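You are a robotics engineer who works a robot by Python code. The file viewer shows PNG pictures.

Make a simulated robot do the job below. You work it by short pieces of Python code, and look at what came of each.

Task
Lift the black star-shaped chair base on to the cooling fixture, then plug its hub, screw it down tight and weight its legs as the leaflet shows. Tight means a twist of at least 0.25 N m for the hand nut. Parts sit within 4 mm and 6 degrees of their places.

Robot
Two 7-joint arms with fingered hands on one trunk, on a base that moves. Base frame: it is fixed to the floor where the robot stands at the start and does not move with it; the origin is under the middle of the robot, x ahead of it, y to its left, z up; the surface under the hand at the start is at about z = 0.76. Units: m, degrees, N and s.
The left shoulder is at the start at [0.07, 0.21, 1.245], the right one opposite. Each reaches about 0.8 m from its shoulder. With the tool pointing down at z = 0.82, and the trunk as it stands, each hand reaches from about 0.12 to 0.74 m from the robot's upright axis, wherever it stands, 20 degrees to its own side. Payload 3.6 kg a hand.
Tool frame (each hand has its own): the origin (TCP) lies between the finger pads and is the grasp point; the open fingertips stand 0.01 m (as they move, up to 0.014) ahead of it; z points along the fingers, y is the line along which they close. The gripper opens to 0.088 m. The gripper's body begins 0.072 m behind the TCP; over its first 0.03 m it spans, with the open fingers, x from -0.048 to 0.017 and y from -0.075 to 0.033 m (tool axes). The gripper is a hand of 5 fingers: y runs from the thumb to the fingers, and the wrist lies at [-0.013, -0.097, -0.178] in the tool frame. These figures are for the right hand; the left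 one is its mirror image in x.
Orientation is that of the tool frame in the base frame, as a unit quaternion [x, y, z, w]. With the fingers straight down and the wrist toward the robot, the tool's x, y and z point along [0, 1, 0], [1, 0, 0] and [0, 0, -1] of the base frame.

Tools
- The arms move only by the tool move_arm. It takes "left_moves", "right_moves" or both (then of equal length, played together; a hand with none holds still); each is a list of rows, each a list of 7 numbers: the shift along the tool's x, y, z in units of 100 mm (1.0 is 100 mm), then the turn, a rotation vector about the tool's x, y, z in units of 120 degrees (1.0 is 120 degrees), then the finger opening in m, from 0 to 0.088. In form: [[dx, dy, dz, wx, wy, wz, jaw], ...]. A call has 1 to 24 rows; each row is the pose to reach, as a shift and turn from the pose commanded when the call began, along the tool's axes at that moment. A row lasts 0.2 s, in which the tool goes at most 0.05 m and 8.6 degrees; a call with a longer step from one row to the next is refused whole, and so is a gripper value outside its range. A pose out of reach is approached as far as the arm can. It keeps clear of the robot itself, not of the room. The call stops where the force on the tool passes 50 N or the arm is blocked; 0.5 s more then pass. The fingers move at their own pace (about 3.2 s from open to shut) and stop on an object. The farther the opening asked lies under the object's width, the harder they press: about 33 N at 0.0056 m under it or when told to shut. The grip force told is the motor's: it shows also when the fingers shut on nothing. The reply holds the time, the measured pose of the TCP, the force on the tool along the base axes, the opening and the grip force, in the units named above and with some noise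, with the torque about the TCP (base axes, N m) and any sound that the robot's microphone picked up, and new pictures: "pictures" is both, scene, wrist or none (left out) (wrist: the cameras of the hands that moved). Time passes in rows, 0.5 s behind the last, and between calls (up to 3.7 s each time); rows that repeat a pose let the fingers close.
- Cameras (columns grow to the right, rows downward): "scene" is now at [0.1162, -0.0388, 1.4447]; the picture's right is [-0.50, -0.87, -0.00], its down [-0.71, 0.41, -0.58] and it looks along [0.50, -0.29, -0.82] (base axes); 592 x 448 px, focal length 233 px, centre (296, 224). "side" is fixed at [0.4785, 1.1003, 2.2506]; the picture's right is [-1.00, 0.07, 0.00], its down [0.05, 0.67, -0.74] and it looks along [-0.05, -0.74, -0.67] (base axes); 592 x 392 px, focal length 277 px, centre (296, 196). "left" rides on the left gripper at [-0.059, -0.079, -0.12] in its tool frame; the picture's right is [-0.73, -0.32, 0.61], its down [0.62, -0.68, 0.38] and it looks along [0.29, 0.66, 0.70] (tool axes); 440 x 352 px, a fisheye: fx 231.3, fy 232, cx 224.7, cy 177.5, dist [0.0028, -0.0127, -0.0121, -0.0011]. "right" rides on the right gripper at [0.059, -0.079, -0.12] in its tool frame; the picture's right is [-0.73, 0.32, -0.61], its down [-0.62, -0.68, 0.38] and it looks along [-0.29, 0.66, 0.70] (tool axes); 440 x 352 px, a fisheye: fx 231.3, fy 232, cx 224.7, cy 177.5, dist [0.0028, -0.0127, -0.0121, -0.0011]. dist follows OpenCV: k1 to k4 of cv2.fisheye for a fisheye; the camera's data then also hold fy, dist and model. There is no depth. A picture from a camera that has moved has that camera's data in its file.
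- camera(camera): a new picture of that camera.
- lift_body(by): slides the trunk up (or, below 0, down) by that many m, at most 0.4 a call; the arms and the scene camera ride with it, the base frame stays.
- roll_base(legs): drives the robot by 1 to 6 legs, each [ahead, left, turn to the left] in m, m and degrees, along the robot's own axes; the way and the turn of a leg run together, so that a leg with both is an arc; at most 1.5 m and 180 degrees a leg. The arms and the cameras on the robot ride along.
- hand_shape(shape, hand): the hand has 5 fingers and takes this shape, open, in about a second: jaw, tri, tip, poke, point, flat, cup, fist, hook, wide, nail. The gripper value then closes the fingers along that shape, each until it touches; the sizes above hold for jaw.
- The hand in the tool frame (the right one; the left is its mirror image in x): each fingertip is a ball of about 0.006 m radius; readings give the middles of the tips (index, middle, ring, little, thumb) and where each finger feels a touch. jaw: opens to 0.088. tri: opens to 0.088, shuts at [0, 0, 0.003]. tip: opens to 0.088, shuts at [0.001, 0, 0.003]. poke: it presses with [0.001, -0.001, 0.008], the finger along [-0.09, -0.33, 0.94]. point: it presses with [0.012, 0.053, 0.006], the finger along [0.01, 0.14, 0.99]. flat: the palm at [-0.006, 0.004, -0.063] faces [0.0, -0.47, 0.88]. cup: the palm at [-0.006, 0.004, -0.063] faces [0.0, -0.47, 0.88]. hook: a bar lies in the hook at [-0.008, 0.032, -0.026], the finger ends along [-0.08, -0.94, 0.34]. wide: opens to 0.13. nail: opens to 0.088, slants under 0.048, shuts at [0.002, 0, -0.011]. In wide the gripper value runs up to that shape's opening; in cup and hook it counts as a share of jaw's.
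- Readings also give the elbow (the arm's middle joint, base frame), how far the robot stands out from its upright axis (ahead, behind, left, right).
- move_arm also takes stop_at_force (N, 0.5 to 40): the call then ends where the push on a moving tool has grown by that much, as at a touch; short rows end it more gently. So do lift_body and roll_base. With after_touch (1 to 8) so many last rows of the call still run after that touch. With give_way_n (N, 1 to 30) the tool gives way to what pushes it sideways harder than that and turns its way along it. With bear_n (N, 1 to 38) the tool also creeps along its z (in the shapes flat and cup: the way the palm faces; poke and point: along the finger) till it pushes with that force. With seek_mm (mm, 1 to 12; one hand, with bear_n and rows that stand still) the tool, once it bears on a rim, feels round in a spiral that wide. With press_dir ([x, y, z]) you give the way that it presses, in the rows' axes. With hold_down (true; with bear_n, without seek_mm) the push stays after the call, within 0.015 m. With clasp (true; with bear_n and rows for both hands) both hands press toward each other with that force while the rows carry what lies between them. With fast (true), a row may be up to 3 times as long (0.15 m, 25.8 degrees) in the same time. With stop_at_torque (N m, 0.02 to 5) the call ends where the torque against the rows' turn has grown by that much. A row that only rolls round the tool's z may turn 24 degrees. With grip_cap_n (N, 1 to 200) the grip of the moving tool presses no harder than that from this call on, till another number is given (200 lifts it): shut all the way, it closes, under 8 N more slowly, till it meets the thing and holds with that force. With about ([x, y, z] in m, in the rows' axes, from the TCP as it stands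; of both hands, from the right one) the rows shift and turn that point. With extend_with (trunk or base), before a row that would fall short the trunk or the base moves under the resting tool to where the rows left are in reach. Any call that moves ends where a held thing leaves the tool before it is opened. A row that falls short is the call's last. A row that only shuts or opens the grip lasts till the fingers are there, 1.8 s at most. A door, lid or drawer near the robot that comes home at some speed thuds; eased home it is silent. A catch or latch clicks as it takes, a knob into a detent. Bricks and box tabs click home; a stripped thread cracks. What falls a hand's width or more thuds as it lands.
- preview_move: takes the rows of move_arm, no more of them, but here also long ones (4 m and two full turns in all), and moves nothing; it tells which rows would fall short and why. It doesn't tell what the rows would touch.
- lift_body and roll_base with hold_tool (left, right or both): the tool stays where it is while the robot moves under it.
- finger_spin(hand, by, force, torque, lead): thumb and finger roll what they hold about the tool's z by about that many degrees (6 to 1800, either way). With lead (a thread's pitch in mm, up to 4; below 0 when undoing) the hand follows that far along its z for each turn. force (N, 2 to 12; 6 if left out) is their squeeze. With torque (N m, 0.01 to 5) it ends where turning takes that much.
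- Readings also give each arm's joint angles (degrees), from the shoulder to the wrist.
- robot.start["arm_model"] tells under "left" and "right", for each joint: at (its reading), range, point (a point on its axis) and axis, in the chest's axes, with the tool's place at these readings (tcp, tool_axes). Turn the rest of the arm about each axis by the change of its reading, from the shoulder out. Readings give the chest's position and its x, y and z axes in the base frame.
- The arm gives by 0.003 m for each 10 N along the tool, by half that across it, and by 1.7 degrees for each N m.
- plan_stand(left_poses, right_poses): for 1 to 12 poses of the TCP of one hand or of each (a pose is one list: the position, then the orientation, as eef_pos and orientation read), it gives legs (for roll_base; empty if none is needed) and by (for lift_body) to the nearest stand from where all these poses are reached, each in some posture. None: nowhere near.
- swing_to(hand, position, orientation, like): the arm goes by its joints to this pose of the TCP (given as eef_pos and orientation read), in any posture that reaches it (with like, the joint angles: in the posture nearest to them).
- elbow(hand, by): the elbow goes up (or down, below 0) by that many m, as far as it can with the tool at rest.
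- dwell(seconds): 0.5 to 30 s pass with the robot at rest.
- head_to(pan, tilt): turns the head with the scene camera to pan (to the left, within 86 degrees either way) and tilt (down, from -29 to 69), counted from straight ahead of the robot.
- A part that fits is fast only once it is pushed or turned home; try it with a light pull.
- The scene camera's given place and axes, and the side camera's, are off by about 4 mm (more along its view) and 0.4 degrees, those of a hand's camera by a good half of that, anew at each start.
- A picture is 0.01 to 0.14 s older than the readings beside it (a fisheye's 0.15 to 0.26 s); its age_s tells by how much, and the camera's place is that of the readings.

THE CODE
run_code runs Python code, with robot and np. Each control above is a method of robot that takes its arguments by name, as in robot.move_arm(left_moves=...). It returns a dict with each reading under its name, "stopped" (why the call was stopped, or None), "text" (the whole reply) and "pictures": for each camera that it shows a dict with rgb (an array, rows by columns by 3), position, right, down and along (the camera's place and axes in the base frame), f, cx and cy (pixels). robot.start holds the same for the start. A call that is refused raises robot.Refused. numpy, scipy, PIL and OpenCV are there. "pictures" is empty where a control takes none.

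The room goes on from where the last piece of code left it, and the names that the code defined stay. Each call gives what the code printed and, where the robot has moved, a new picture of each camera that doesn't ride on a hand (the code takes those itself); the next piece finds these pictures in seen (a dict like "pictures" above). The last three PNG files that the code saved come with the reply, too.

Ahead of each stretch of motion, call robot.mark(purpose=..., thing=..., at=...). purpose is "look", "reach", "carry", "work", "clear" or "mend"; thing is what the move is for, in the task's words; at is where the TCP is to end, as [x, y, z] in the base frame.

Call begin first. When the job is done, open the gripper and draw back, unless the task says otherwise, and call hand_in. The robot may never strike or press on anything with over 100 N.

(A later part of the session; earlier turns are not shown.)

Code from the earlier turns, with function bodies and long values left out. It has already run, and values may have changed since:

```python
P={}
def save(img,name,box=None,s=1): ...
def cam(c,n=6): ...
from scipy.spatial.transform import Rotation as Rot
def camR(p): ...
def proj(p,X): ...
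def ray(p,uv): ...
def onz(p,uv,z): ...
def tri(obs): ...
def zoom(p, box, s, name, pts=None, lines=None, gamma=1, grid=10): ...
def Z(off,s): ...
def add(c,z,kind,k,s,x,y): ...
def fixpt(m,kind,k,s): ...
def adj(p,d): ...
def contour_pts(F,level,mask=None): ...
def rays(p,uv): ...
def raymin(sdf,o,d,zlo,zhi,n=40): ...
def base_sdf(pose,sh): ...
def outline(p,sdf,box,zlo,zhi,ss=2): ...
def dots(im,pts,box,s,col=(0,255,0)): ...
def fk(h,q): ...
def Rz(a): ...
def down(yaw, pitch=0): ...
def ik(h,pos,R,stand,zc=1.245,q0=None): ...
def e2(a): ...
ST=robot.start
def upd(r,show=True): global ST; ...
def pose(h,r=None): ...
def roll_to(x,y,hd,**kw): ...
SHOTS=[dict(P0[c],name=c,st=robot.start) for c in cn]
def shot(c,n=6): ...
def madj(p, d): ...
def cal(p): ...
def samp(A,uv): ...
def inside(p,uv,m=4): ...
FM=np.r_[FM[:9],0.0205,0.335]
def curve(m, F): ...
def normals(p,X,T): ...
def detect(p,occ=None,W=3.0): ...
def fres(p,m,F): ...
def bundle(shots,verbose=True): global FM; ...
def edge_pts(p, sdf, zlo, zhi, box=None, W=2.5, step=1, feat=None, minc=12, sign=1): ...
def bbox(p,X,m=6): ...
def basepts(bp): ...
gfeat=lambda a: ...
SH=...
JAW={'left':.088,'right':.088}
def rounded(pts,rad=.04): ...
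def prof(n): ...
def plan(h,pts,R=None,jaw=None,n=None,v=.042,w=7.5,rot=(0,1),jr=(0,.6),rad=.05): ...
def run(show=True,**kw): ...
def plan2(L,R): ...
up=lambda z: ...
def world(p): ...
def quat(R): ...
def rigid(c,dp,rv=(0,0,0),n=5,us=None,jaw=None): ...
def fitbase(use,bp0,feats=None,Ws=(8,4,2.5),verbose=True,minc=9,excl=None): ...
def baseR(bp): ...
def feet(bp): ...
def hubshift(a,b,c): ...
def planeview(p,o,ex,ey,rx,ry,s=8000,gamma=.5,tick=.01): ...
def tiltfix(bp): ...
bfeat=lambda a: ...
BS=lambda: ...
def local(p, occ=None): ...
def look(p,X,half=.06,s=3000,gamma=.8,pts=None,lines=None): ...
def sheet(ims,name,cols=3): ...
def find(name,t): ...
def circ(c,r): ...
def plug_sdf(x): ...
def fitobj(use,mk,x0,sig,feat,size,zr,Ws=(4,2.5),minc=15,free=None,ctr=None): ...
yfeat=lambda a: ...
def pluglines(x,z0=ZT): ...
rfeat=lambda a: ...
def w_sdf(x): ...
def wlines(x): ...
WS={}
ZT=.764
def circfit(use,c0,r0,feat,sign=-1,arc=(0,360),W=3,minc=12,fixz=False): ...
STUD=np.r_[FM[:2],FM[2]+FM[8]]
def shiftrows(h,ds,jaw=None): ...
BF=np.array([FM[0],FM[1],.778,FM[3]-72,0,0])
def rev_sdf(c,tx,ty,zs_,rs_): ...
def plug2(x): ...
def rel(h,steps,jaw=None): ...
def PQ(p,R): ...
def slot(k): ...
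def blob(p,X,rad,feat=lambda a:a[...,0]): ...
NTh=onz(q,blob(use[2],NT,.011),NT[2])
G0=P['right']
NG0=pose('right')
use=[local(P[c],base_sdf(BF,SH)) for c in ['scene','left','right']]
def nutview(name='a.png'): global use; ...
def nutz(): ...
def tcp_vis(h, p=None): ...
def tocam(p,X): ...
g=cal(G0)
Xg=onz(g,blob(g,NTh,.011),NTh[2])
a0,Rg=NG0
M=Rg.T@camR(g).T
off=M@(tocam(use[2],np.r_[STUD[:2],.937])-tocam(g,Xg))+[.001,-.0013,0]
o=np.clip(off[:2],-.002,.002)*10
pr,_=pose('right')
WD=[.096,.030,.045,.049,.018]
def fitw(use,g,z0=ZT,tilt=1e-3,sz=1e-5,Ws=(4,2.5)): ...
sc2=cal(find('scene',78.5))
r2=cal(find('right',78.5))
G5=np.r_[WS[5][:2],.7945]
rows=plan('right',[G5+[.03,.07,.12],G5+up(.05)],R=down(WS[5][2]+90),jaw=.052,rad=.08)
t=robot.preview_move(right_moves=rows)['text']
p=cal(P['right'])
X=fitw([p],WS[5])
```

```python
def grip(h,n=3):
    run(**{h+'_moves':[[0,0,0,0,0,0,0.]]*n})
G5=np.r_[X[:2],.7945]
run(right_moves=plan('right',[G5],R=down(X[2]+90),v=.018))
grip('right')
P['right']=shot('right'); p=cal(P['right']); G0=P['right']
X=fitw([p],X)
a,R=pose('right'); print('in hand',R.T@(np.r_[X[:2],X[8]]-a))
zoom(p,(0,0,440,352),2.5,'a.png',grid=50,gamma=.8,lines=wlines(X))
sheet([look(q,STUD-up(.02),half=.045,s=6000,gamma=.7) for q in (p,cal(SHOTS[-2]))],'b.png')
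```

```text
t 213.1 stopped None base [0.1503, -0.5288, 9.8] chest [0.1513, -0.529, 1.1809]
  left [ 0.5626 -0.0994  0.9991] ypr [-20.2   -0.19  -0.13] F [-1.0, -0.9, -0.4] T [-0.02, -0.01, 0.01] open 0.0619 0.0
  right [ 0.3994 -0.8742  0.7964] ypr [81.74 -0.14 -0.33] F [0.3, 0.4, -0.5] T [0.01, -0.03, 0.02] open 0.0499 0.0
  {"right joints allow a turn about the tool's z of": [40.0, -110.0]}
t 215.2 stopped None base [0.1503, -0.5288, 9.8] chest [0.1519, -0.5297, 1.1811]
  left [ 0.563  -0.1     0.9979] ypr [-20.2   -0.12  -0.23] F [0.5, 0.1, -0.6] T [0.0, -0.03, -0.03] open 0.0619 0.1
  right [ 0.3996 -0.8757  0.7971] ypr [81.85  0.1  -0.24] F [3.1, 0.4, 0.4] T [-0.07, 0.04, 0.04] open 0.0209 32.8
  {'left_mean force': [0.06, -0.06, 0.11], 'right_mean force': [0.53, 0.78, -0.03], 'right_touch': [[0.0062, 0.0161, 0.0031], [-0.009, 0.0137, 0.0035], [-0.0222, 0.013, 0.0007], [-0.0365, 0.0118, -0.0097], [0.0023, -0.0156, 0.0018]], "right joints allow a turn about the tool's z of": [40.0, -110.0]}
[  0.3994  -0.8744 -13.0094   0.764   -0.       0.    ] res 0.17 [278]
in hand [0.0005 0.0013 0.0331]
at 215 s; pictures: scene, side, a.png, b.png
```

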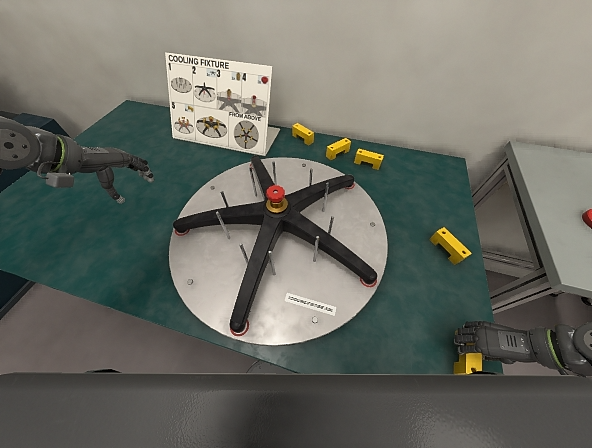

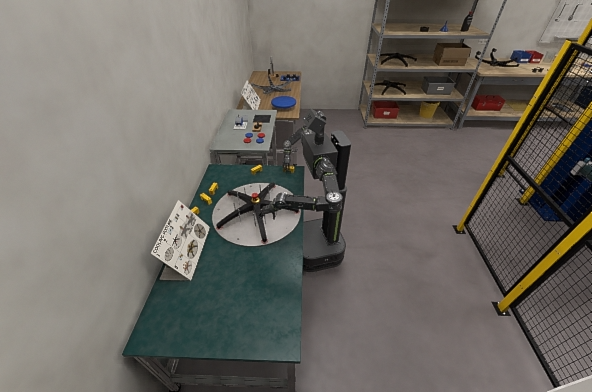

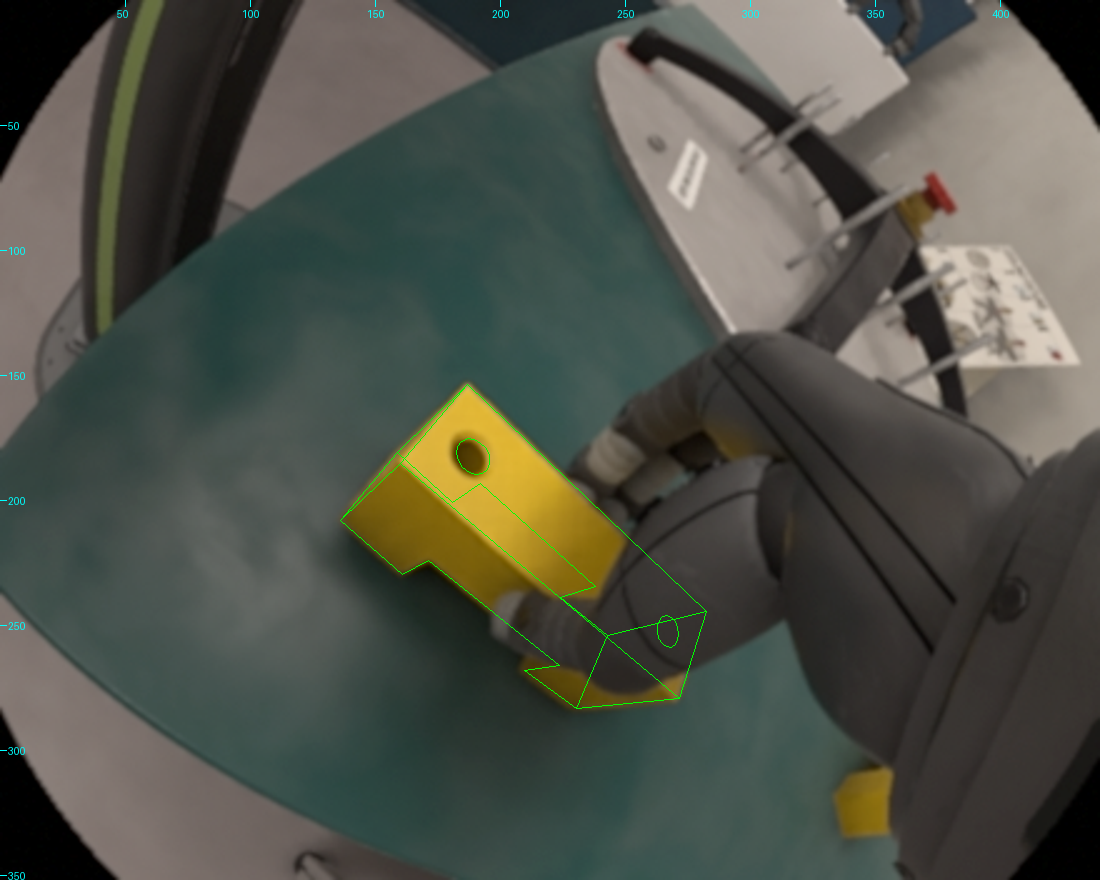

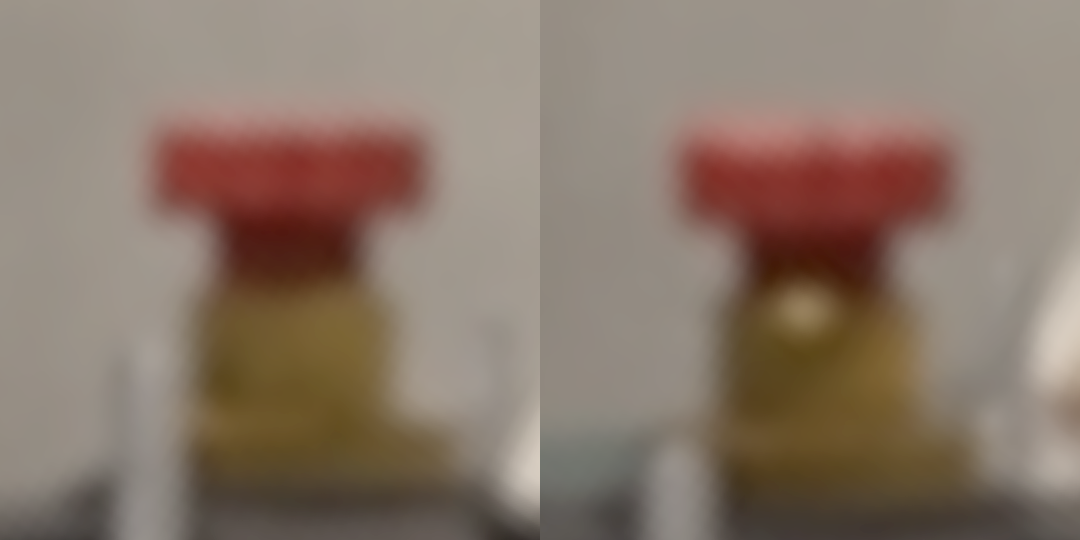

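```python
ZR=FM[2]+FM[7]
def wR(x): return Rot.from_euler('zyx',[x[2],x[10],x[9]],degrees=True).as_matrix()
def wpos(x): return np.r_[x[:2],x[8]]
def slotyaw(k,near):
    a=slot(k)[1]+90; return a+180*np.round((near-a)/180)
def target(h,x,k,zb,near=None):
    a,R=pose(h); W=Rz(slotyaw(k,x[2] if near is None else near))@wR(x).T
    return slot(k)[0]+up(zb)+W@(a-wpos(x)),W@R
def follow(h,x,old):
    a,R=pose(h); W=R@old[1].T; c=a+W@(wpos(x)-old[0]); e=Rot.from_matrix(W@wR(x)).as_euler('zyx',degrees=True)
    return np.array([c[0],c[1],e[0],*WD,c[2],e[2],e[1]])
def measure(h,g,k,cams,Ws=(6,3,2.5)):
    global use
    for c in cams: P[c]=shot(c)
    fb,fw=base_sdf(BF,SH),w_sdf(g); others=[w_sdf(w) for w in PLACED]
    occ=lambda Q: np.minimum.reduce([fb(Q),fw(Q)]+[f(Q) for f in others])
    use=[local(P[c],occ) for c in cams]
    mk=lambda x: w_sdf([*x[:3],*WD,*x[3:]])
    x=fitobj(use,mk,[*g[:3],*g[8:]],[.01,.01,5,.002,3,3],yfeat,.06,(g[8]-.012,g[8]+.058),Ws=Ws,minc=30); x=np.array([*x[:3],*WD,*x[3:]])
    rods=[[fixpt(FM,'rb',k,s),fixpt(FM,'rt',k,s)] for s in(1,-1)]
    print('offset',(wpos(x)-slot(k)[0]-up(ZR))*1000,'yaw',round(x[2]-slotyaw(k,x[2]),2),'tilt',x[9:])
    sheet([look(p,slot(k)[0]+up(x[8]),half=.07,s=4000,gamma=.8,lines=wlines(x),pts=[r[1] for r in rods]) for p in use],'a.png')
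    return x
PLACED=[]
def carry(h,x,k,via,near=None,**kw):
    old=pose(h); tp,tR=target(h,x,k,ZR+.011,near)
    robot.mark(purpose='carry',thing='leg weight',at=(tp-up(.068)).tolist())
    rows=plan(h,[*via,tp],R=tR,**kw); rows=shiftrows(h,[up(.003)])+rows+rows[-1:]
    t=robot.preview_move(**{h+'_moves':[[float(v) for v in r] for r in rows]})['text']; print(len(rows)); assert 'fall short' not in t,t
    run(**{h+'_moves':rows}); print(ST[h+'_joint angles']); return follow(h,x,old)
pr,_=pose('right')
g=carry('right',X,3,[pr+up(.07),[.52,-.69,.965],slot(3)[0]+[-.008,-.018,.965]],rot=(.2,.9),v=.036,rad=.06)
X=measure('right',g,3,['right','scene','left'])
```

```text
18
t 219.5 stopped None base [0.1503, -0.5288, 9.8] chest [0.154, -0.53, 1.1853]
  left [ 0.5618 -0.099   0.9988] ypr [-20.2   -0.19  -0.13] F [-0.1, 0.1, 0.2] T [-0.01, 0.01, -0.05] open 0.0619 0.1
  right [ 0.5962 -0.5226  0.945 ] ypr [70.55  0.    0.  ] F [-0.5, 0.0, -7.3] T [0.02, 0.01, 0.01] open 0.0194 32.7
  {'right_touch': [[0.0057, 0.0153, 0.003], [-0.0094, 0.0141, 0.0032], [-0.0225, 0.0127, 0.0002], [-0.0349, 0.0119, -0.0094], [0.0006, -0.0149, 0.0021]], "right joints allow a turn about the tool's z of": [170.0, -130.0]}
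[91.3, 49.6, -103.7, 122.3, 72.6, -42.9, 18.3]
right 35 [-0.0002 -0.0001 -0.0002 -0.0476 -0.0065 -0.0165]
scene 70 [-0.0004  0.0002  0.0003 -0.0167 -0.0057 -0.0021]
left 43 [-0.0007 -0.0005  0.0002 -0.0221  0.0232 -0.0324]
[  0.5953  -0.5231 -23.2381   0.9103  -0.2637   0.6376] res 0.13 [285, 115, 0]
offset [-4.2622  1.6904  8.6626] yaw 1.13 tilt [-0.2637  0.6376]
at 220 s; pictures: scene, side, a.png
```

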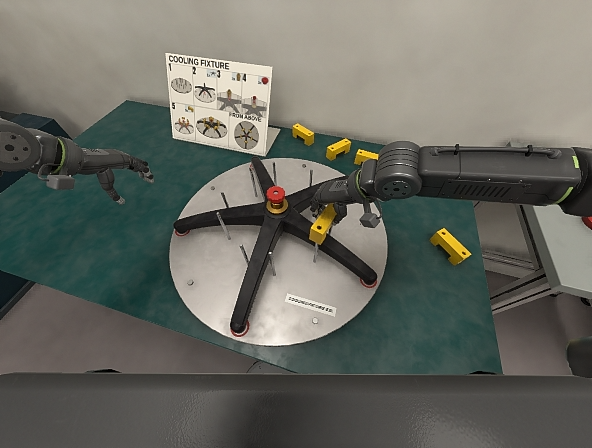

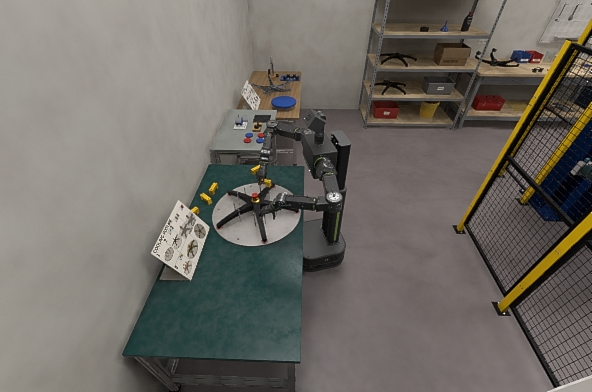

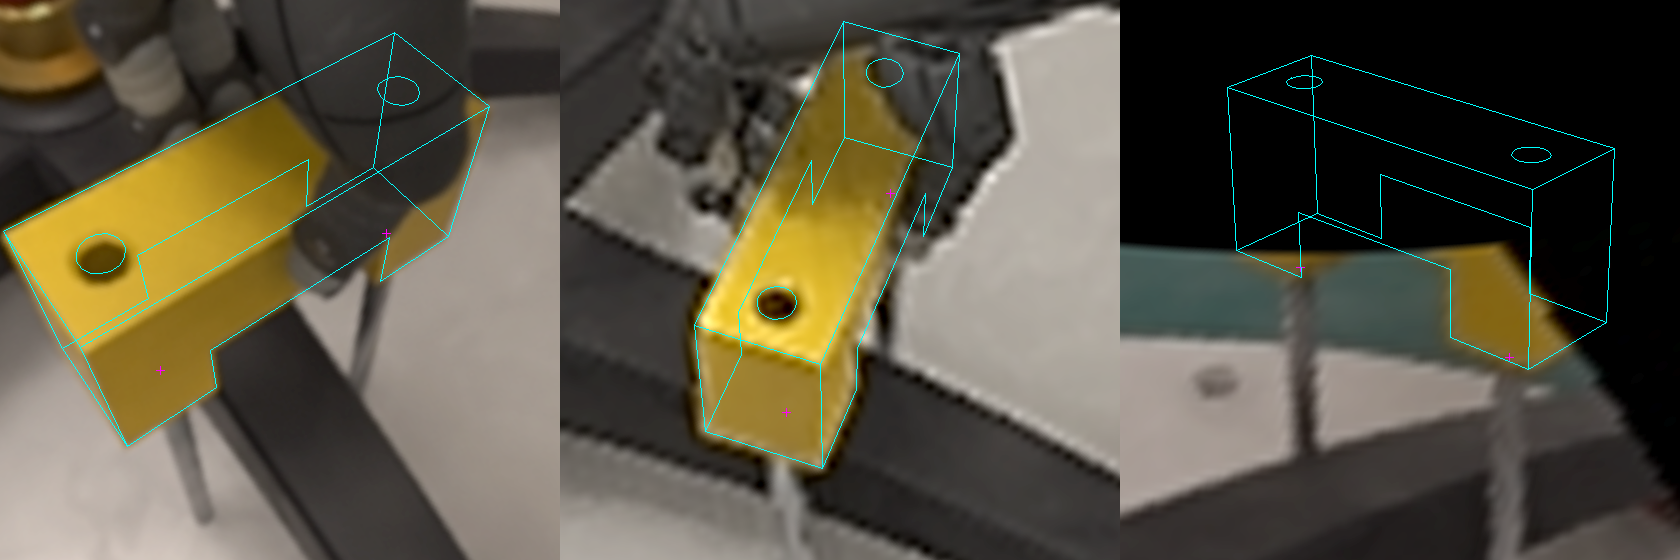

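```python
def insert(h,x,k,zend=.838,F=10):
    a,R=old=pose(h); tp,tR=target(h,x,k,x[8]); d=tp-a; rv=Rot.from_matrix(tR@R.T).as_rotvec(degrees=True)
    D=x[8]-zend; st=[(d*.6,rv*.6),(d-up(.001),rv),(d-up(.004),rv),(d-up(.008),rv),(d-up(.012),rv),(d-up(.016),rv)]+[(d-up(z),rv) for z in np.linspace(.025,D,5)]
    run(**{h+'_moves':rel(h,st)},stop_at_force=F); return follow(h,x,old)
g=insert('right',X,3)
X=measure('right',g,3,['right','scene','left'])
```

```text
t 224.0 stopped stopped in row 11 (right hand): the force on the tool changed by as much as was asked; the commanded pose now lies on the row's line, as far along as the tool got base [0.1503, -0.5288, 9.8] chest [0.1536, -0.5272, 1.1823]
  left [ 0.5616 -0.0988  0.9986] ypr [-20.2   -0.19  -0.13] F [0.1, -1.1, 0.8] T [-0.01, -0.01, -0.02] open 0.0619 0.1
  right [ 0.6011 -0.5254  0.8792] ypr [69.27 -0.2  -0.43] F [1.0, 0.7, -4.0] T [-0.03, 0.02, -0.05] open 0.0193 33.1
  {'right_touch': [[0.006, 0.0157, 0.0036], [-0.0083, 0.0142, 0.0033], [-0.0218, 0.0138, 0.0009], [-0.0349, 0.0134, -0.0072], [0.0009, -0.0142, 0.0017]], "right joints allow a turn about the tool's z of": [160.0, -170.0], 'stopped in row 11 (right hand)': "the force on the tool changed by as much as was asked; the commanded pose now lies on the row's line, as far along as the tool got"}
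right 16 [ 0.0001  0.0001 -0.0004 -0.0055  0.031  -0.0031]
scene 65 [-0.0001  0.0001  0.0001  0.002  -0.0074 -0.005 ]
left 39 [-0.0006 -0.0006  0.0001 -0.0096  0.0367 -0.0372]
[  0.599   -0.5246 -23.5012   0.8441   0.6926   2.0747] res 0.15 [276, 98, 60]
offset [ -0.586    0.195  -57.5337] yaw 0.87 tilt [0.6926 2.0747]
at 224 s; pictures: scene, side, a.png
```

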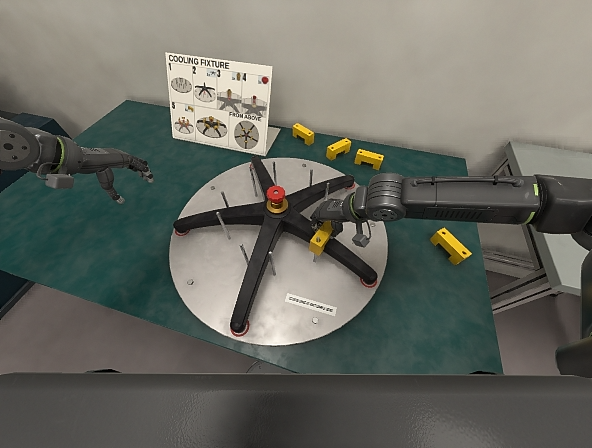

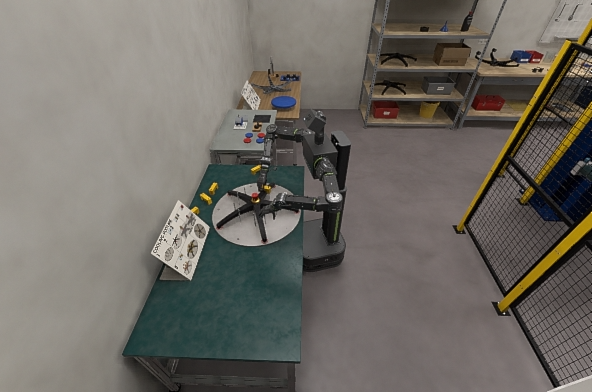

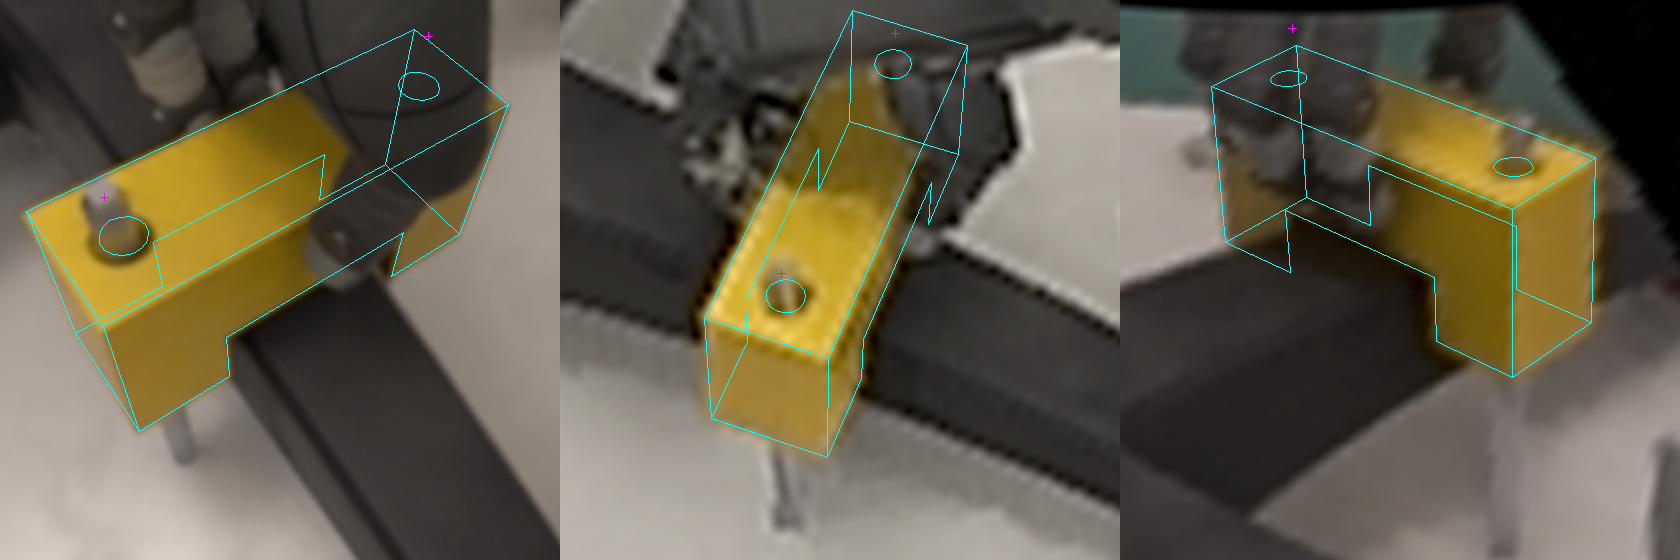

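```python
PLACED.append(X)
pr,_=pose('right')
print(robot.preview_move(right_moves=plan('right',[pr+up(.08),slot(4)[0]+up(.95),slot(4)[0]+up(.875)],R=down(-2),rot=(.2,.7)))['text'])
def release(h,j=.052):
    robot.mark(purpose='clear',thing='leg weight',at=(pose(h)[0]+up(.07)).tolist())
    run(**{h+'_moves':[[0,0,0,0,0,0,j]]})
def go(h,pts,**kw):
    rows=plan(h,pts,**kw); t=robot.preview_move(**{h+'_moves':rows})['text']; print(len(rows)); assert 'fall short' not in t,t
    run(**{h+'_moves':rows}); print(ST[h+'_joint angles'])
release('right')
G4=np.r_[WS[4][:2],.7945]
robot.mark(purpose='reach',thing='leg weight',at=G4.tolist())
go('right',[pr+up(.085),G4+[0,.08,.13],G4+up(.05)],R=down(WS[4][2]-90+3.5),rot=(.14,.97),rad=.045,w=8.3)
P['right']=shot('right'); p=cal(P['right'])
X=fitw([p],WS[4])
zoom(p,(0,0,440,352),2,'a.png',grid=50,gamma=.8,lines=wlines(X))
```

```text
every row is in reach
right fingertips at the last pose, as now bent (base frame): [[0.529, -0.367, 0.87], [0.529, -0.382, 0.87], [0.528, -0.395, 0.872], [0.526, -0.409, 0.883], [0.493, -0.371, 0.871]]
t 226.4 stopped None base [0.1503, -0.5288, 9.8] chest [0.1534, -0.5275, 1.1824]
  left [ 0.5614 -0.0991  0.999 ] ypr [-20.2   -0.19  -0.13] F [-0.4, -0.1, -0.2] T [-0.02, 0.02, -0.01] open 0.0619 0.0
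  right [ 0.6012 -0.5257  0.8787] ypr [69.27 -0.31 -0.41] F [-0.7, 0.9, 0.8] T [0.03, 0.0, 0.01] open 0.0544 0.0
  {'left_mean force': [0.15, 0.09, -0.05], 'right_mean force': [-0.11, 0.37, -0.87], "right joints allow a turn about the tool's z of": [160.0, -170.0]}
19
t 230.9 stopped None base [0.1503, -0.5288, 9.8] chest [0.1532, -0.5285, 1.1833]
  left [ 0.5623 -0.1002  0.9997] ypr [-20.2   -0.19  -0.13] F [-0.6, -0.2, 1.0] T [-0.01, 0.0, 0.0] open 0.0619 0.1
  right [ 0.6754 -0.8878  0.842 ] ypr [-49.04  -0.16   0.43] F [0.3, 0.4, 0.1] T [0.01, 0.01, -0.02] open 0.0545 0.1
  {"right joints allow a turn about the tool's z of": [70.0, -60.0]}
[76.2, 75.9, -105.1, 109.6, 37.4, -73.3, 110.9]
[ 0.6754 -0.8874 37.4715  0.764   0.      0.    ] res 0.08 [294]
at 231 s; pictures: scene, side, a.png
```

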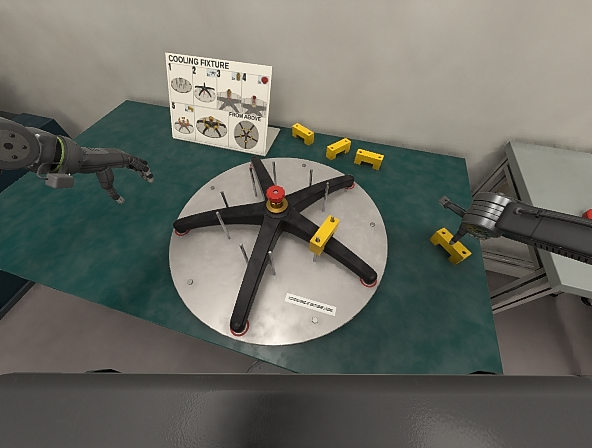

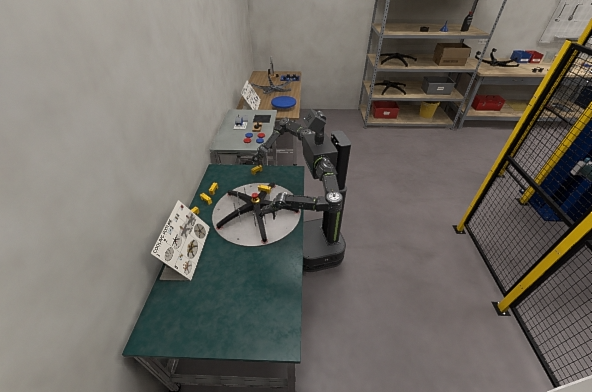

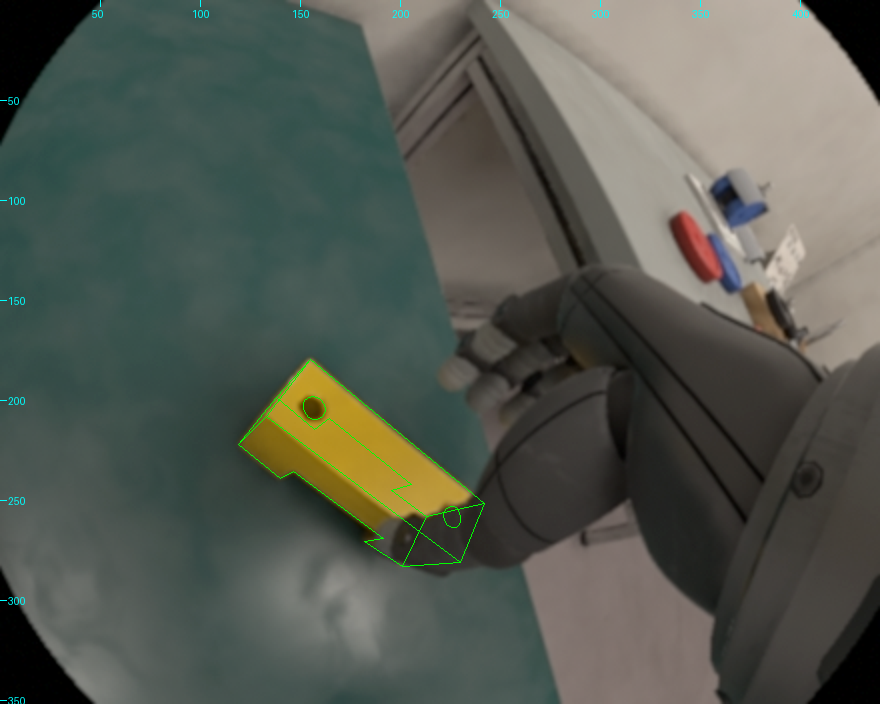

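```python
def pick(h,x,R=None,z=.7955):
    run(**{h+'_moves':plan(h,[np.r_[x[:2],z]],R=R,v=.018)})
    grip(h)
    P[h]=shot(h); p=cal(P[h]); x=fitw([p],x)
    a,Ra=pose(h); print('in hand',Ra.T@(wpos(x)-a))
    zoom(p,(0,0,440,352),2,'b.png',grid=50,gamma=.8,lines=wlines(x))
    assert ST[h+'_grip_force']>20 and .015<ST[h+'_opening']<.032
    return x
X=pick('right',X)
pr,_=pose('right')
g=carry('right',X,4,[pr+up(.07),[.65,-.72,.972],slot(4)[0]+[.01,-.03,.97]],near=83,rot=(.1,.65),v=.04,rad=.06)
X=measure('right',g,4,['right','scene','left'])
```

```text
t 232.3 stopped None base [0.1503, -0.5288, 9.8] chest [0.1532, -0.5285, 1.1833]
  left [ 0.5622 -0.1003  0.9997] ypr [-20.2   -0.19  -0.13] F [-0.7, -0.3, 0.5] T [0.0, 0.01, 0.01] open 0.0619 0.0
  right [ 0.6761 -0.8884  0.7948] ypr [-49.04  -0.16   0.43] F [-1.4, 0.5, -0.7] T [-0.01, 0.01, -0.03] open 0.0545 0.0
  {"right joints allow a turn about the tool's z of": [100.0, -60.0]}
t 234.6 stopped None base [0.1503, -0.5288, 9.8] chest [0.1531, -0.5285, 1.1833]
  left [ 0.5623 -0.1003  0.9997] ypr [-20.2   -0.19  -0.13] F [0.0, 0.6, -1.3] T [0.02, 0.0, 0.03] open 0.0619 0.0
  right [ 0.6761 -0.8885  0.7946] ypr [-48.78  -0.05   0.47] F [-0.7, -0.1, 0.0] T [0.06, 0.0, 0.22] open 0.0214 32.9
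  {'left_mean force': [0.04, 0.03, 0.05], 'right_mean force': [0.18, -0.78, 0.1], 'right_touch': [[0.0031, 0.0153, 0.0026], [-0.0094, 0.0149, 0.0029], [-0.0222, 0.0136, 0.0], [-0.036, 0.0121, -0.0096], [0.0013, -0.0143, 0.0019]], "right joints allow a turn about the tool's z of": [100.0, -60.0]}
[ 0.6761 -0.888  35.5383  0.764   0.      0.    ] res 0.11 [286]
in hand [ 0.     -0.0004  0.0306]
20
t 239.0 stopped None base [0.1503, -0.5288, 9.8] chest [0.153, -0.5267, 1.184]
  left [ 0.5627 -0.0992  0.9983] ypr [-20.2   -0.19  -0.13] F [0.5, -0.2, 1.3] T [0.02, 0.0, 0.02] open 0.0619 0.1
  right [ 0.515  -0.3684  0.9453] ypr [-1.3   0.01  0.49] F [0.5, -0.2, -7.7] T [-0.01, -0.02, -0.01] open 0.0199 33.4
  {'right_touch': [[0.0009, 0.0149, 0.0029], [-0.0085, 0.0151, 0.003], [-0.0241, 0.0122, 0.0008], [-0.0367, 0.0116, -0.0099], [-0.0037, -0.0153, 0.002]], "right joints allow a turn about the tool's z of": [30.0, -190.0]}
[110.5, -8.0, -115.1, 112.4, 69.7, -81.0, 135.3]
right 34 [-0.0004  0.0011  0.0003 -0.0504 -0.0379  0.0613]
scene 51 [-0.0002  0.0003  0.0001 -0.      0.0008  0.0076]
left 34 [-0.0002 -0.0003 -0.0002 -0.0063  0.0402 -0.0336]
[ 0.5149 -0.3711 82.4278  0.9119 -1.5222  2.0175] res 0.17 [281, 78, 138]
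offset [ 2.5587  0.255  10.2426] yaw -1.2 tilt [-1.5222  2.0175]
at 239 s; pictures: scene, side, b.png, a.png
```

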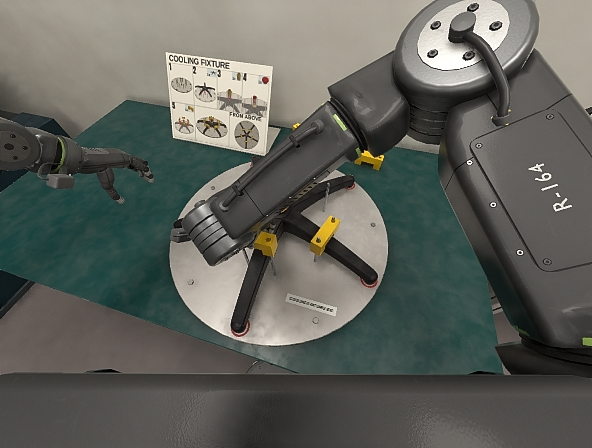

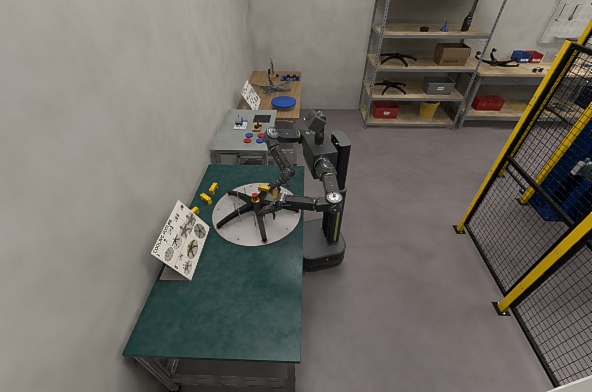

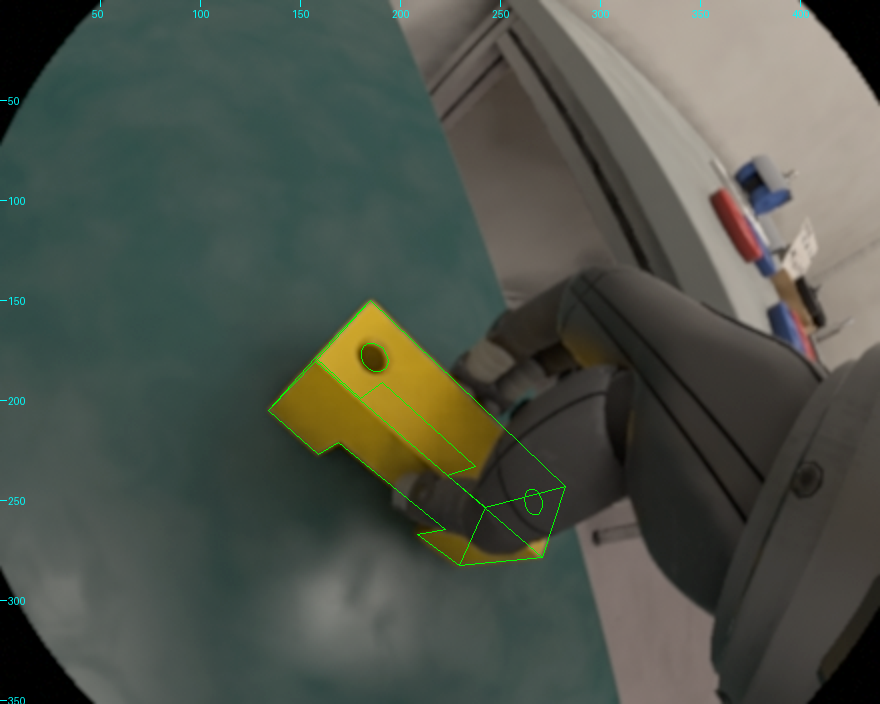

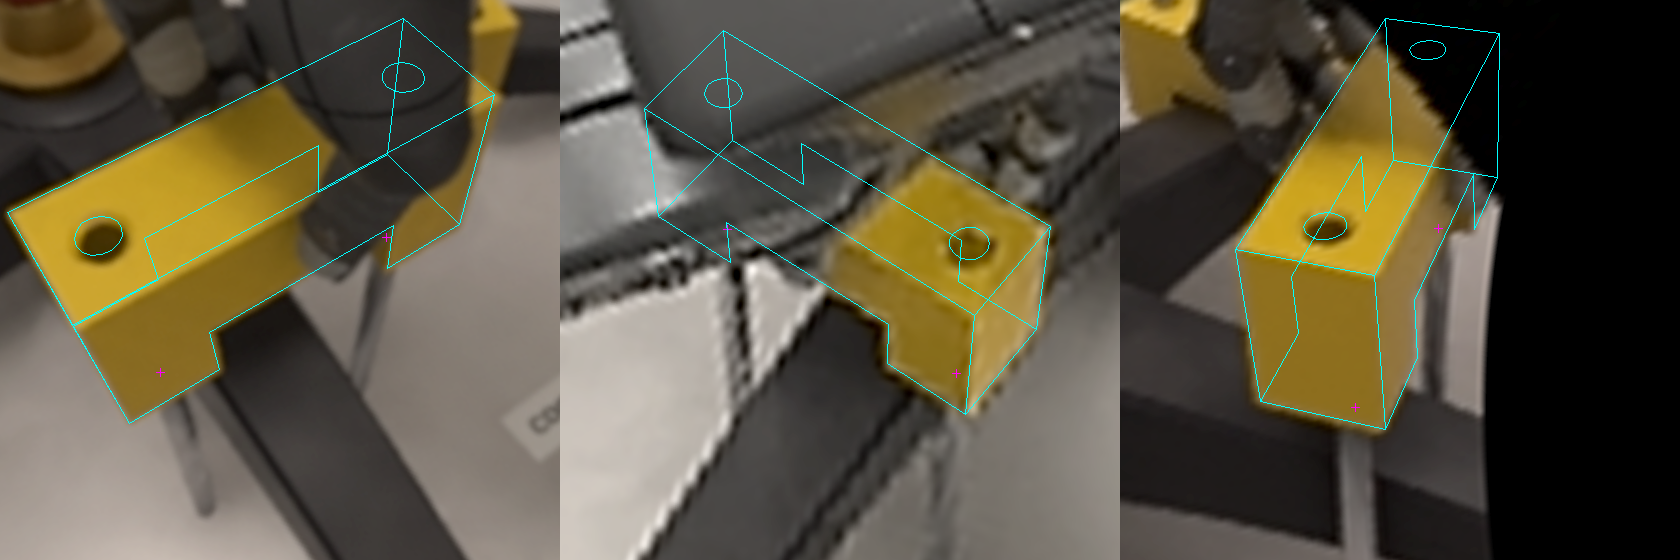

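```python
print(robot.preview_move(right_moves=[[float(v) for v in r] for r in shiftrows('right',[[-.003,0,-z] for z in np.linspace(0,.075,10)])])['text'])
g=insert('right',X,4)
X=measure('right',g,4,['right','scene','left'])
```

```text
every row is in reach
right fingertips at the last pose, as now bent (base frame): [[0.531, -0.368, 0.865], [0.531, -0.379, 0.865], [0.529, -0.394, 0.867], [0.528, -0.407, 0.878], [0.495, -0.372, 0.866]]
t 243.3 stopped stopped in row 11 (right hand): the force on the tool changed by as much as was asked; the commanded pose now lies on the row's line, as far along as the tool got base [0.1503, -0.5288, 9.8] chest [0.153, -0.5269, 1.1835]
  left [ 0.5628 -0.099   0.998 ] ypr [-20.2   -0.19  -0.13] F [-0.8, -0.1, -0.2] T [-0.02, -0.01, 0.03] open 0.0619 0.0
  right [ 0.5128 -0.369   0.878 ] ypr [ 0.37 -1.95  1.94] F [1.0, -0.2, -6.0] T [-0.02, 0.04, 0.0] open 0.0201 32.8
  {'right_touch': [[0.0013, 0.0149, 0.0033], [-0.0088, 0.0146, 0.0033], [-0.0241, 0.0122, 0.0004], [-0.0364, 0.0115, -0.0101], [-0.0019, -0.015, 0.0012]], "right joints allow a turn about the tool's z of": [30.0, -220.0], 'stopped in row 11 (right hand)': "the force on the tool changed by as much as was asked; the commanded pose now lies on the row's line, as far along as the tool got"}
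right 18 [-0.0007  0.001  -0.0001  0.0391  0.0764  0.0509]
scene 60 [-0.      0.0001  0.      0.0193  0.0052 -0.0047]
left 33 [ 0.     -0.0005 -0.0005 -0.0009  0.0524 -0.0251]
[ 0.513  -0.3709 83.484   0.8447 -0.1837 -0.4406] res 0.09 [263, 47, 159]
offset [  0.6757   0.44   -56.9277] yaw -0.15 tilt [-0.1837 -0.4406]
at 243 s; pictures: scene, side, a.png
```

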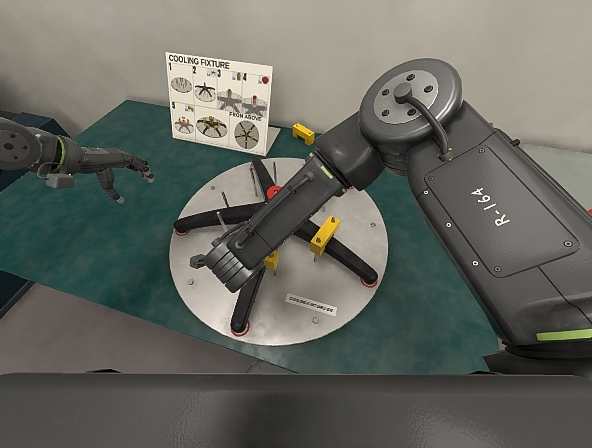

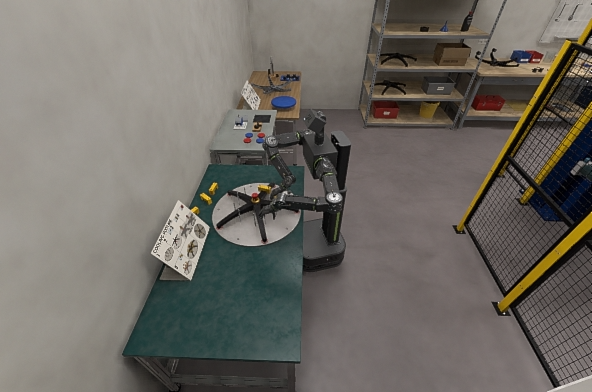

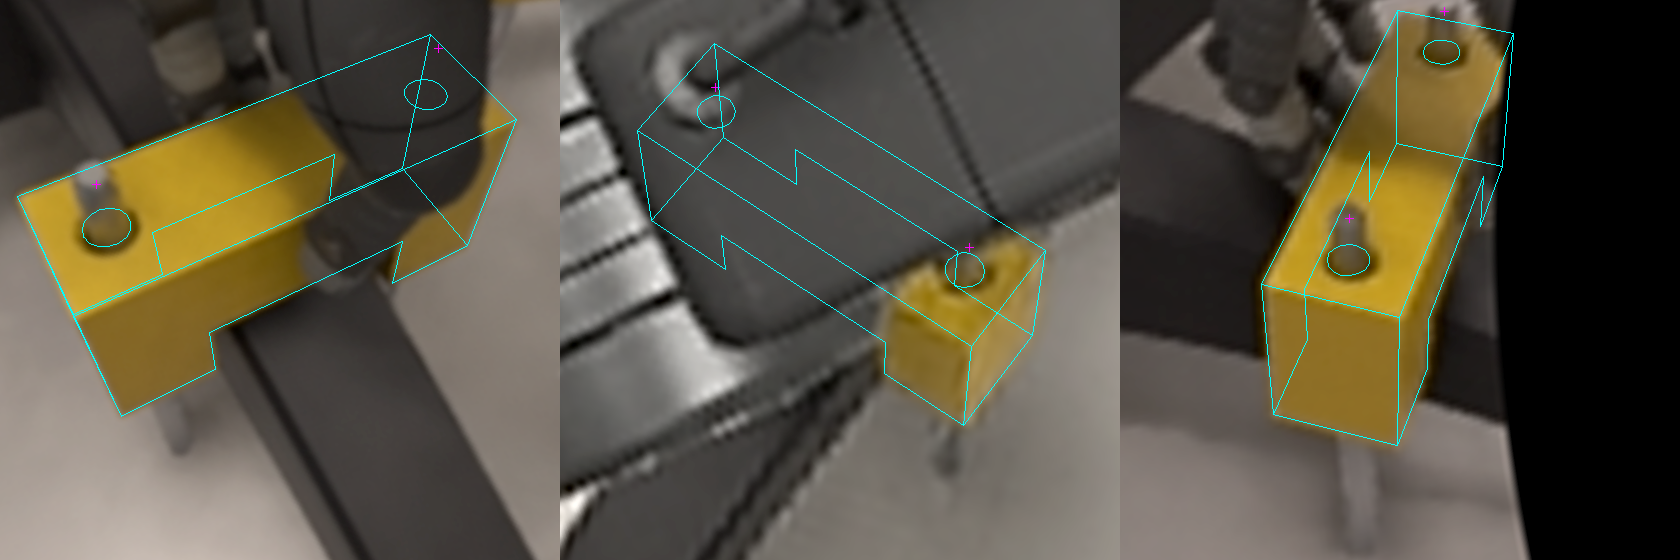

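```python
PLACED.append(X)
p=cal(find('right',212.0)); a,b,c=p['st']['robot x, y, heading']; T=lambda v: Rz(c)@v+[a,b,0]
L=[[T([x,y,z]) for z in np.linspace(.25,1.0,12)] for x,y in [(-.07,.09),(-.07,-.09),(-.05,0)]]
s0=cal(SHOTS[0]); E1=onz(s0,(487,205),ZT); E2=onz(s0,(0,411),ZT); print(E1,E2)
L.append([E1+(E2-E1)*t for t in np.linspace(0,1,40)])
zoom(p,(0,0,280,250),4,'a.png',grid=50,gamma=.55,lines=L)
def lean(yaw,pitch=0,roll=0): return down(yaw,pitch)@Rot.from_euler('y',roll,degrees=True).as_matrix()
def wrist(h,p,R): return np.array(p)+R@[-.013 if h=='right' else .013,-.097,-.178]
def shoulder(h,s,zc): return Rz(s[2])@[.0676+.003,-.21 if h=='right' else .21,0]+[s[0],s[1],zc]
def edge(y): return E1[0]+(E2[0]-E1[0])*(y-E1[1])/(E2[1]-E1[1])
def xmax(y,hd,m=.03): return min(edge(y+v[1])-v[0] for v in [Rz(hd)@[-.07,s*.095,0] for s in(1,-1)]+[Rz(hd)@[-.11,s*.125,0] for s in(1,-1)])-m
for y,hd in [(-.42,-6),(-.42,5),(-.40,15),(-.30,15),(-.25,20),(-.18,20),(-.5,-20),(-.5,-30)]:
    s=(xmax(y,hd),y,hd); out=[]
    for n,h,yaw,pi,ro in [(3,'right',-10,0,0),(2,'right',50,0,0),(2,'right',50,8,-10),(1,'right',-31,0,15),(1,'right',-31,8,20),(1,'left',-40,10,10),(1,'left',-40,15,15)]:
        out.append(np.linalg.norm(wrist(h,np.r_[WS[n][:2],.7955],lean(yaw,pi,ro))-shoulder(h,s,1.13)))
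    print(np.round(s,3),np.round(out,3))
print([ (e,round(np.linalg.norm(fk('right',[50,20,-60,e,40,-40,0])[2][5]-fk('right',[50,20,-60,e,40,-40,0])[2][1]),3)) for e in (2,11,20,30,40)])
```

```text
[ 0.2469 -0.9328  0.764 ] [0.4078 0.568  0.764 ]
[ 0.342 -0.42  -6.   ] [0.552 0.636 0.603 0.695 0.676 0.622 0.608]
[ 0.323 -0.42   5.   ] [0.533 0.616 0.583 0.671 0.653 0.681 0.666]
[ 0.305 -0.4   15.   ] [0.521 0.601 0.568 0.643 0.625 0.738 0.723]
[ 0.316 -0.3   15.   ] [0.533 0.606 0.573 0.61  0.591 0.753 0.74 ]
[ 0.311 -0.25  20.   ] [0.547 0.613 0.581 0.592 0.574 0.793 0.779]
[ 0.319 -0.18  20.   ] [0.573 0.633 0.602 0.585 0.567 0.814 0.802]
[  0.309  -0.5   -20.   ] [0.64  0.728 0.694 0.806 0.787 0.602 0.587]
[  0.289  -0.5   -30.   ] [0.695 0.783 0.749 0.856 0.837 0.595 0.58 ]
[(2, np.float64(0.599)), (11, np.float64(0.601)), (20, np.float64(0.599)), (30, np.float64(0.593)), (40, np.float64(0.582))]
at 243 s; pictures: a.png
```

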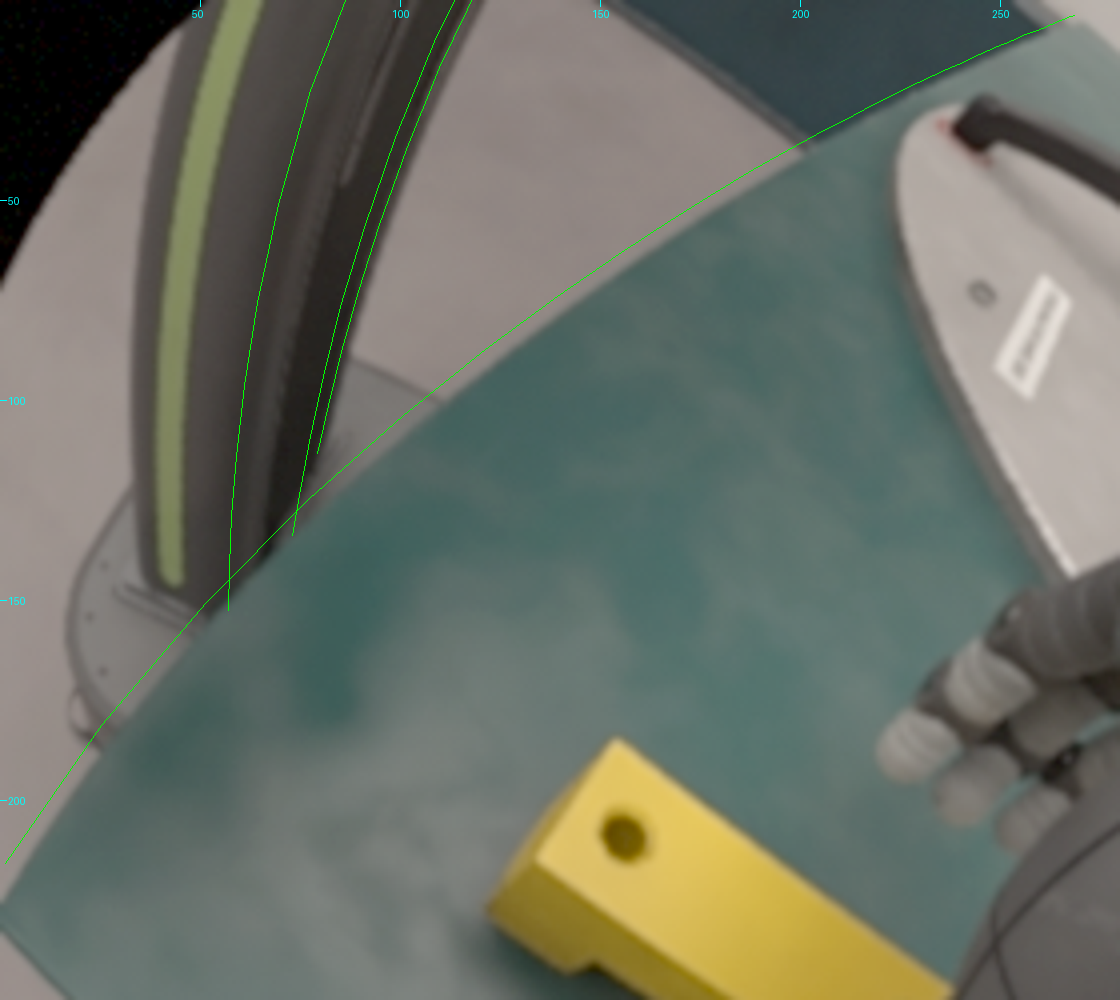

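```python
q0=[90,40,-100,100,60,-50,60]
def chk(s,zc,L,h='right'):
    print(s,zc)
    for n,p,R in L: print('   ',n,*ik(h,p,R,s,zc,q0 if h=='right' else ST['left_joint angles']),round(np.linalg.norm(wrist(h,p,R)-shoulder(h,s,zc)),3))
W=lambda n,z=.7955: np.r_[WS[n][:2],z]
chk((.315,-.21,20),1.14,[('W1',W(1),lean(-32,3,18)),('W1up',W(1,.96),lean(-32,3,18))])
for s in [(.305,-.47,10),(.295,-.52,12)]:
  chk(s,1.14,[('C',slot(2)[0]+up(.946),lean(-38,3,18)),('Cdn',slot(2)[0]+up(.875),lean(-38,3,18)),('W3',W(3),lean(-11)),('B',slot(1)[0]+up(.946),lean(35)),('Bdn',slot(1)[0]+up(.875),lean(35)),('W2',W(2),lean(48,4,-14)),('A',slot(0)[0]+up(.946),lean(105,4,-14)),('Adn',slot(0)[0]+up(.875),lean(105,4,-14)),('mid',[.8,-.36,.99],lean(80,4,-14))])
print(xmax(-.52,12),xmax(-.21,20))
# leaflet's right edge
print(tri([(cal(SHOTS[0]),np.array([218.8,73])),(cal(SHOTS[1]),np.array([178.5,200]))]),onz(cal(SHOTS[0]),(242,151),ZT))
```

```text
(0.315, -0.21, 20) 1.14
    W1 [ 63.  36. -68.  37.  42. -41.  73.] 0.0 [ 0.73 -0.45  1.03] 0.582
    W1up [ 87.  47. -88.  56.  57. -56.  76.] 0.0 [ 0.74 -0.5   1.13] 0.552
(0.305, -0.47, 10) 1.14
    C [ 129.   16. -136.  130.   66.  -72.  168.] 0.0 [ 0.66 -0.68  1.31] 0.304
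    Cdn [ 113.   17. -136.  126.   53.  -79.  172.] 0.0 [ 0.7  -0.68  1.24] 0.32
    W3 [ 69.  39. -85.  64.  46. -53.  61.] 0.0 [ 0.67 -0.79  1.05] 0.536
    B [ 104.   14. -109.  102.   63.  -57.   75.] 0.0 [ 0.71 -0.66  1.21] 0.42
    Bdn [  91.   14. -108.  100.   51.  -58.   76.] 0.0 [ 0.72 -0.66  1.14] 0.429
    W2 [ 66.  20. -69.  36.  75. -37. -33.] 0.0 [ 0.69 -0.69  1.03] 0.584
    A [ 90.  10. -95. 112.  66. -47.  13.] 0.0 [ 0.71 -0.63  1.14] 0.381
    Adn [ 76.  10. -95. 109.  55. -48.   9.] 0.0 [ 0.7  -0.64  1.06] 0.392
    mid [ 95.  32. -93. 108.  74. -50.  10.] 0.0 [ 0.7  -0.75  1.16] 0.396
(0.295, -0.52, 12) 1.14
    C [ 128.    9. -135.  123.   72.  -71.  167.] 0.0 [ 0.66 -0.68  1.31] 0.337
    Cdn [ 113.   10. -135.  119.   60.  -77.  172.] 0.0 [ 0.69 -0.68  1.24] 0.351
    W3 [ 71.  35. -87.  61.  46. -55.  65.] 0.0 [ 0.68 -0.8   1.05] 0.542
    B [ 102.    8. -108.   92.   65.  -58.   73.] 0.0 [ 0.7  -0.66  1.2 ] 0.455
    Bdn [  90.    8. -106.   90.   53.  -58.   74.] 0.0 [ 0.71 -0.66  1.13] 0.463
    W2 [ 68.  12. -68.  25.  76. -35. -35.] 0.0 [ 0.69 -0.69  1.04] 0.593
    A [ 89.   4. -94. 102.  68. -47.  10.] 0.0 [ 0.7  -0.64  1.13] 0.421
    Adn [ 75.   4. -93.  99.  57. -48.   6.] 0.0 [ 0.69 -0.64  1.06] 0.431
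    mid [ 95.  25. -93. 101.  73. -50.  11.] 0.0 [ 0.71 -0.75  1.17] 0.424
0.2983476210647532 0.31554483019979196
(array([ 1.14  , -0.2733,  1.0268]), [array([-0. ,  0.3]), array([-0.1, -0.2])]) [ 0.9939 -0.2573  0.764 ]
at 243 s; pictures: none, as the robot has not moved
```

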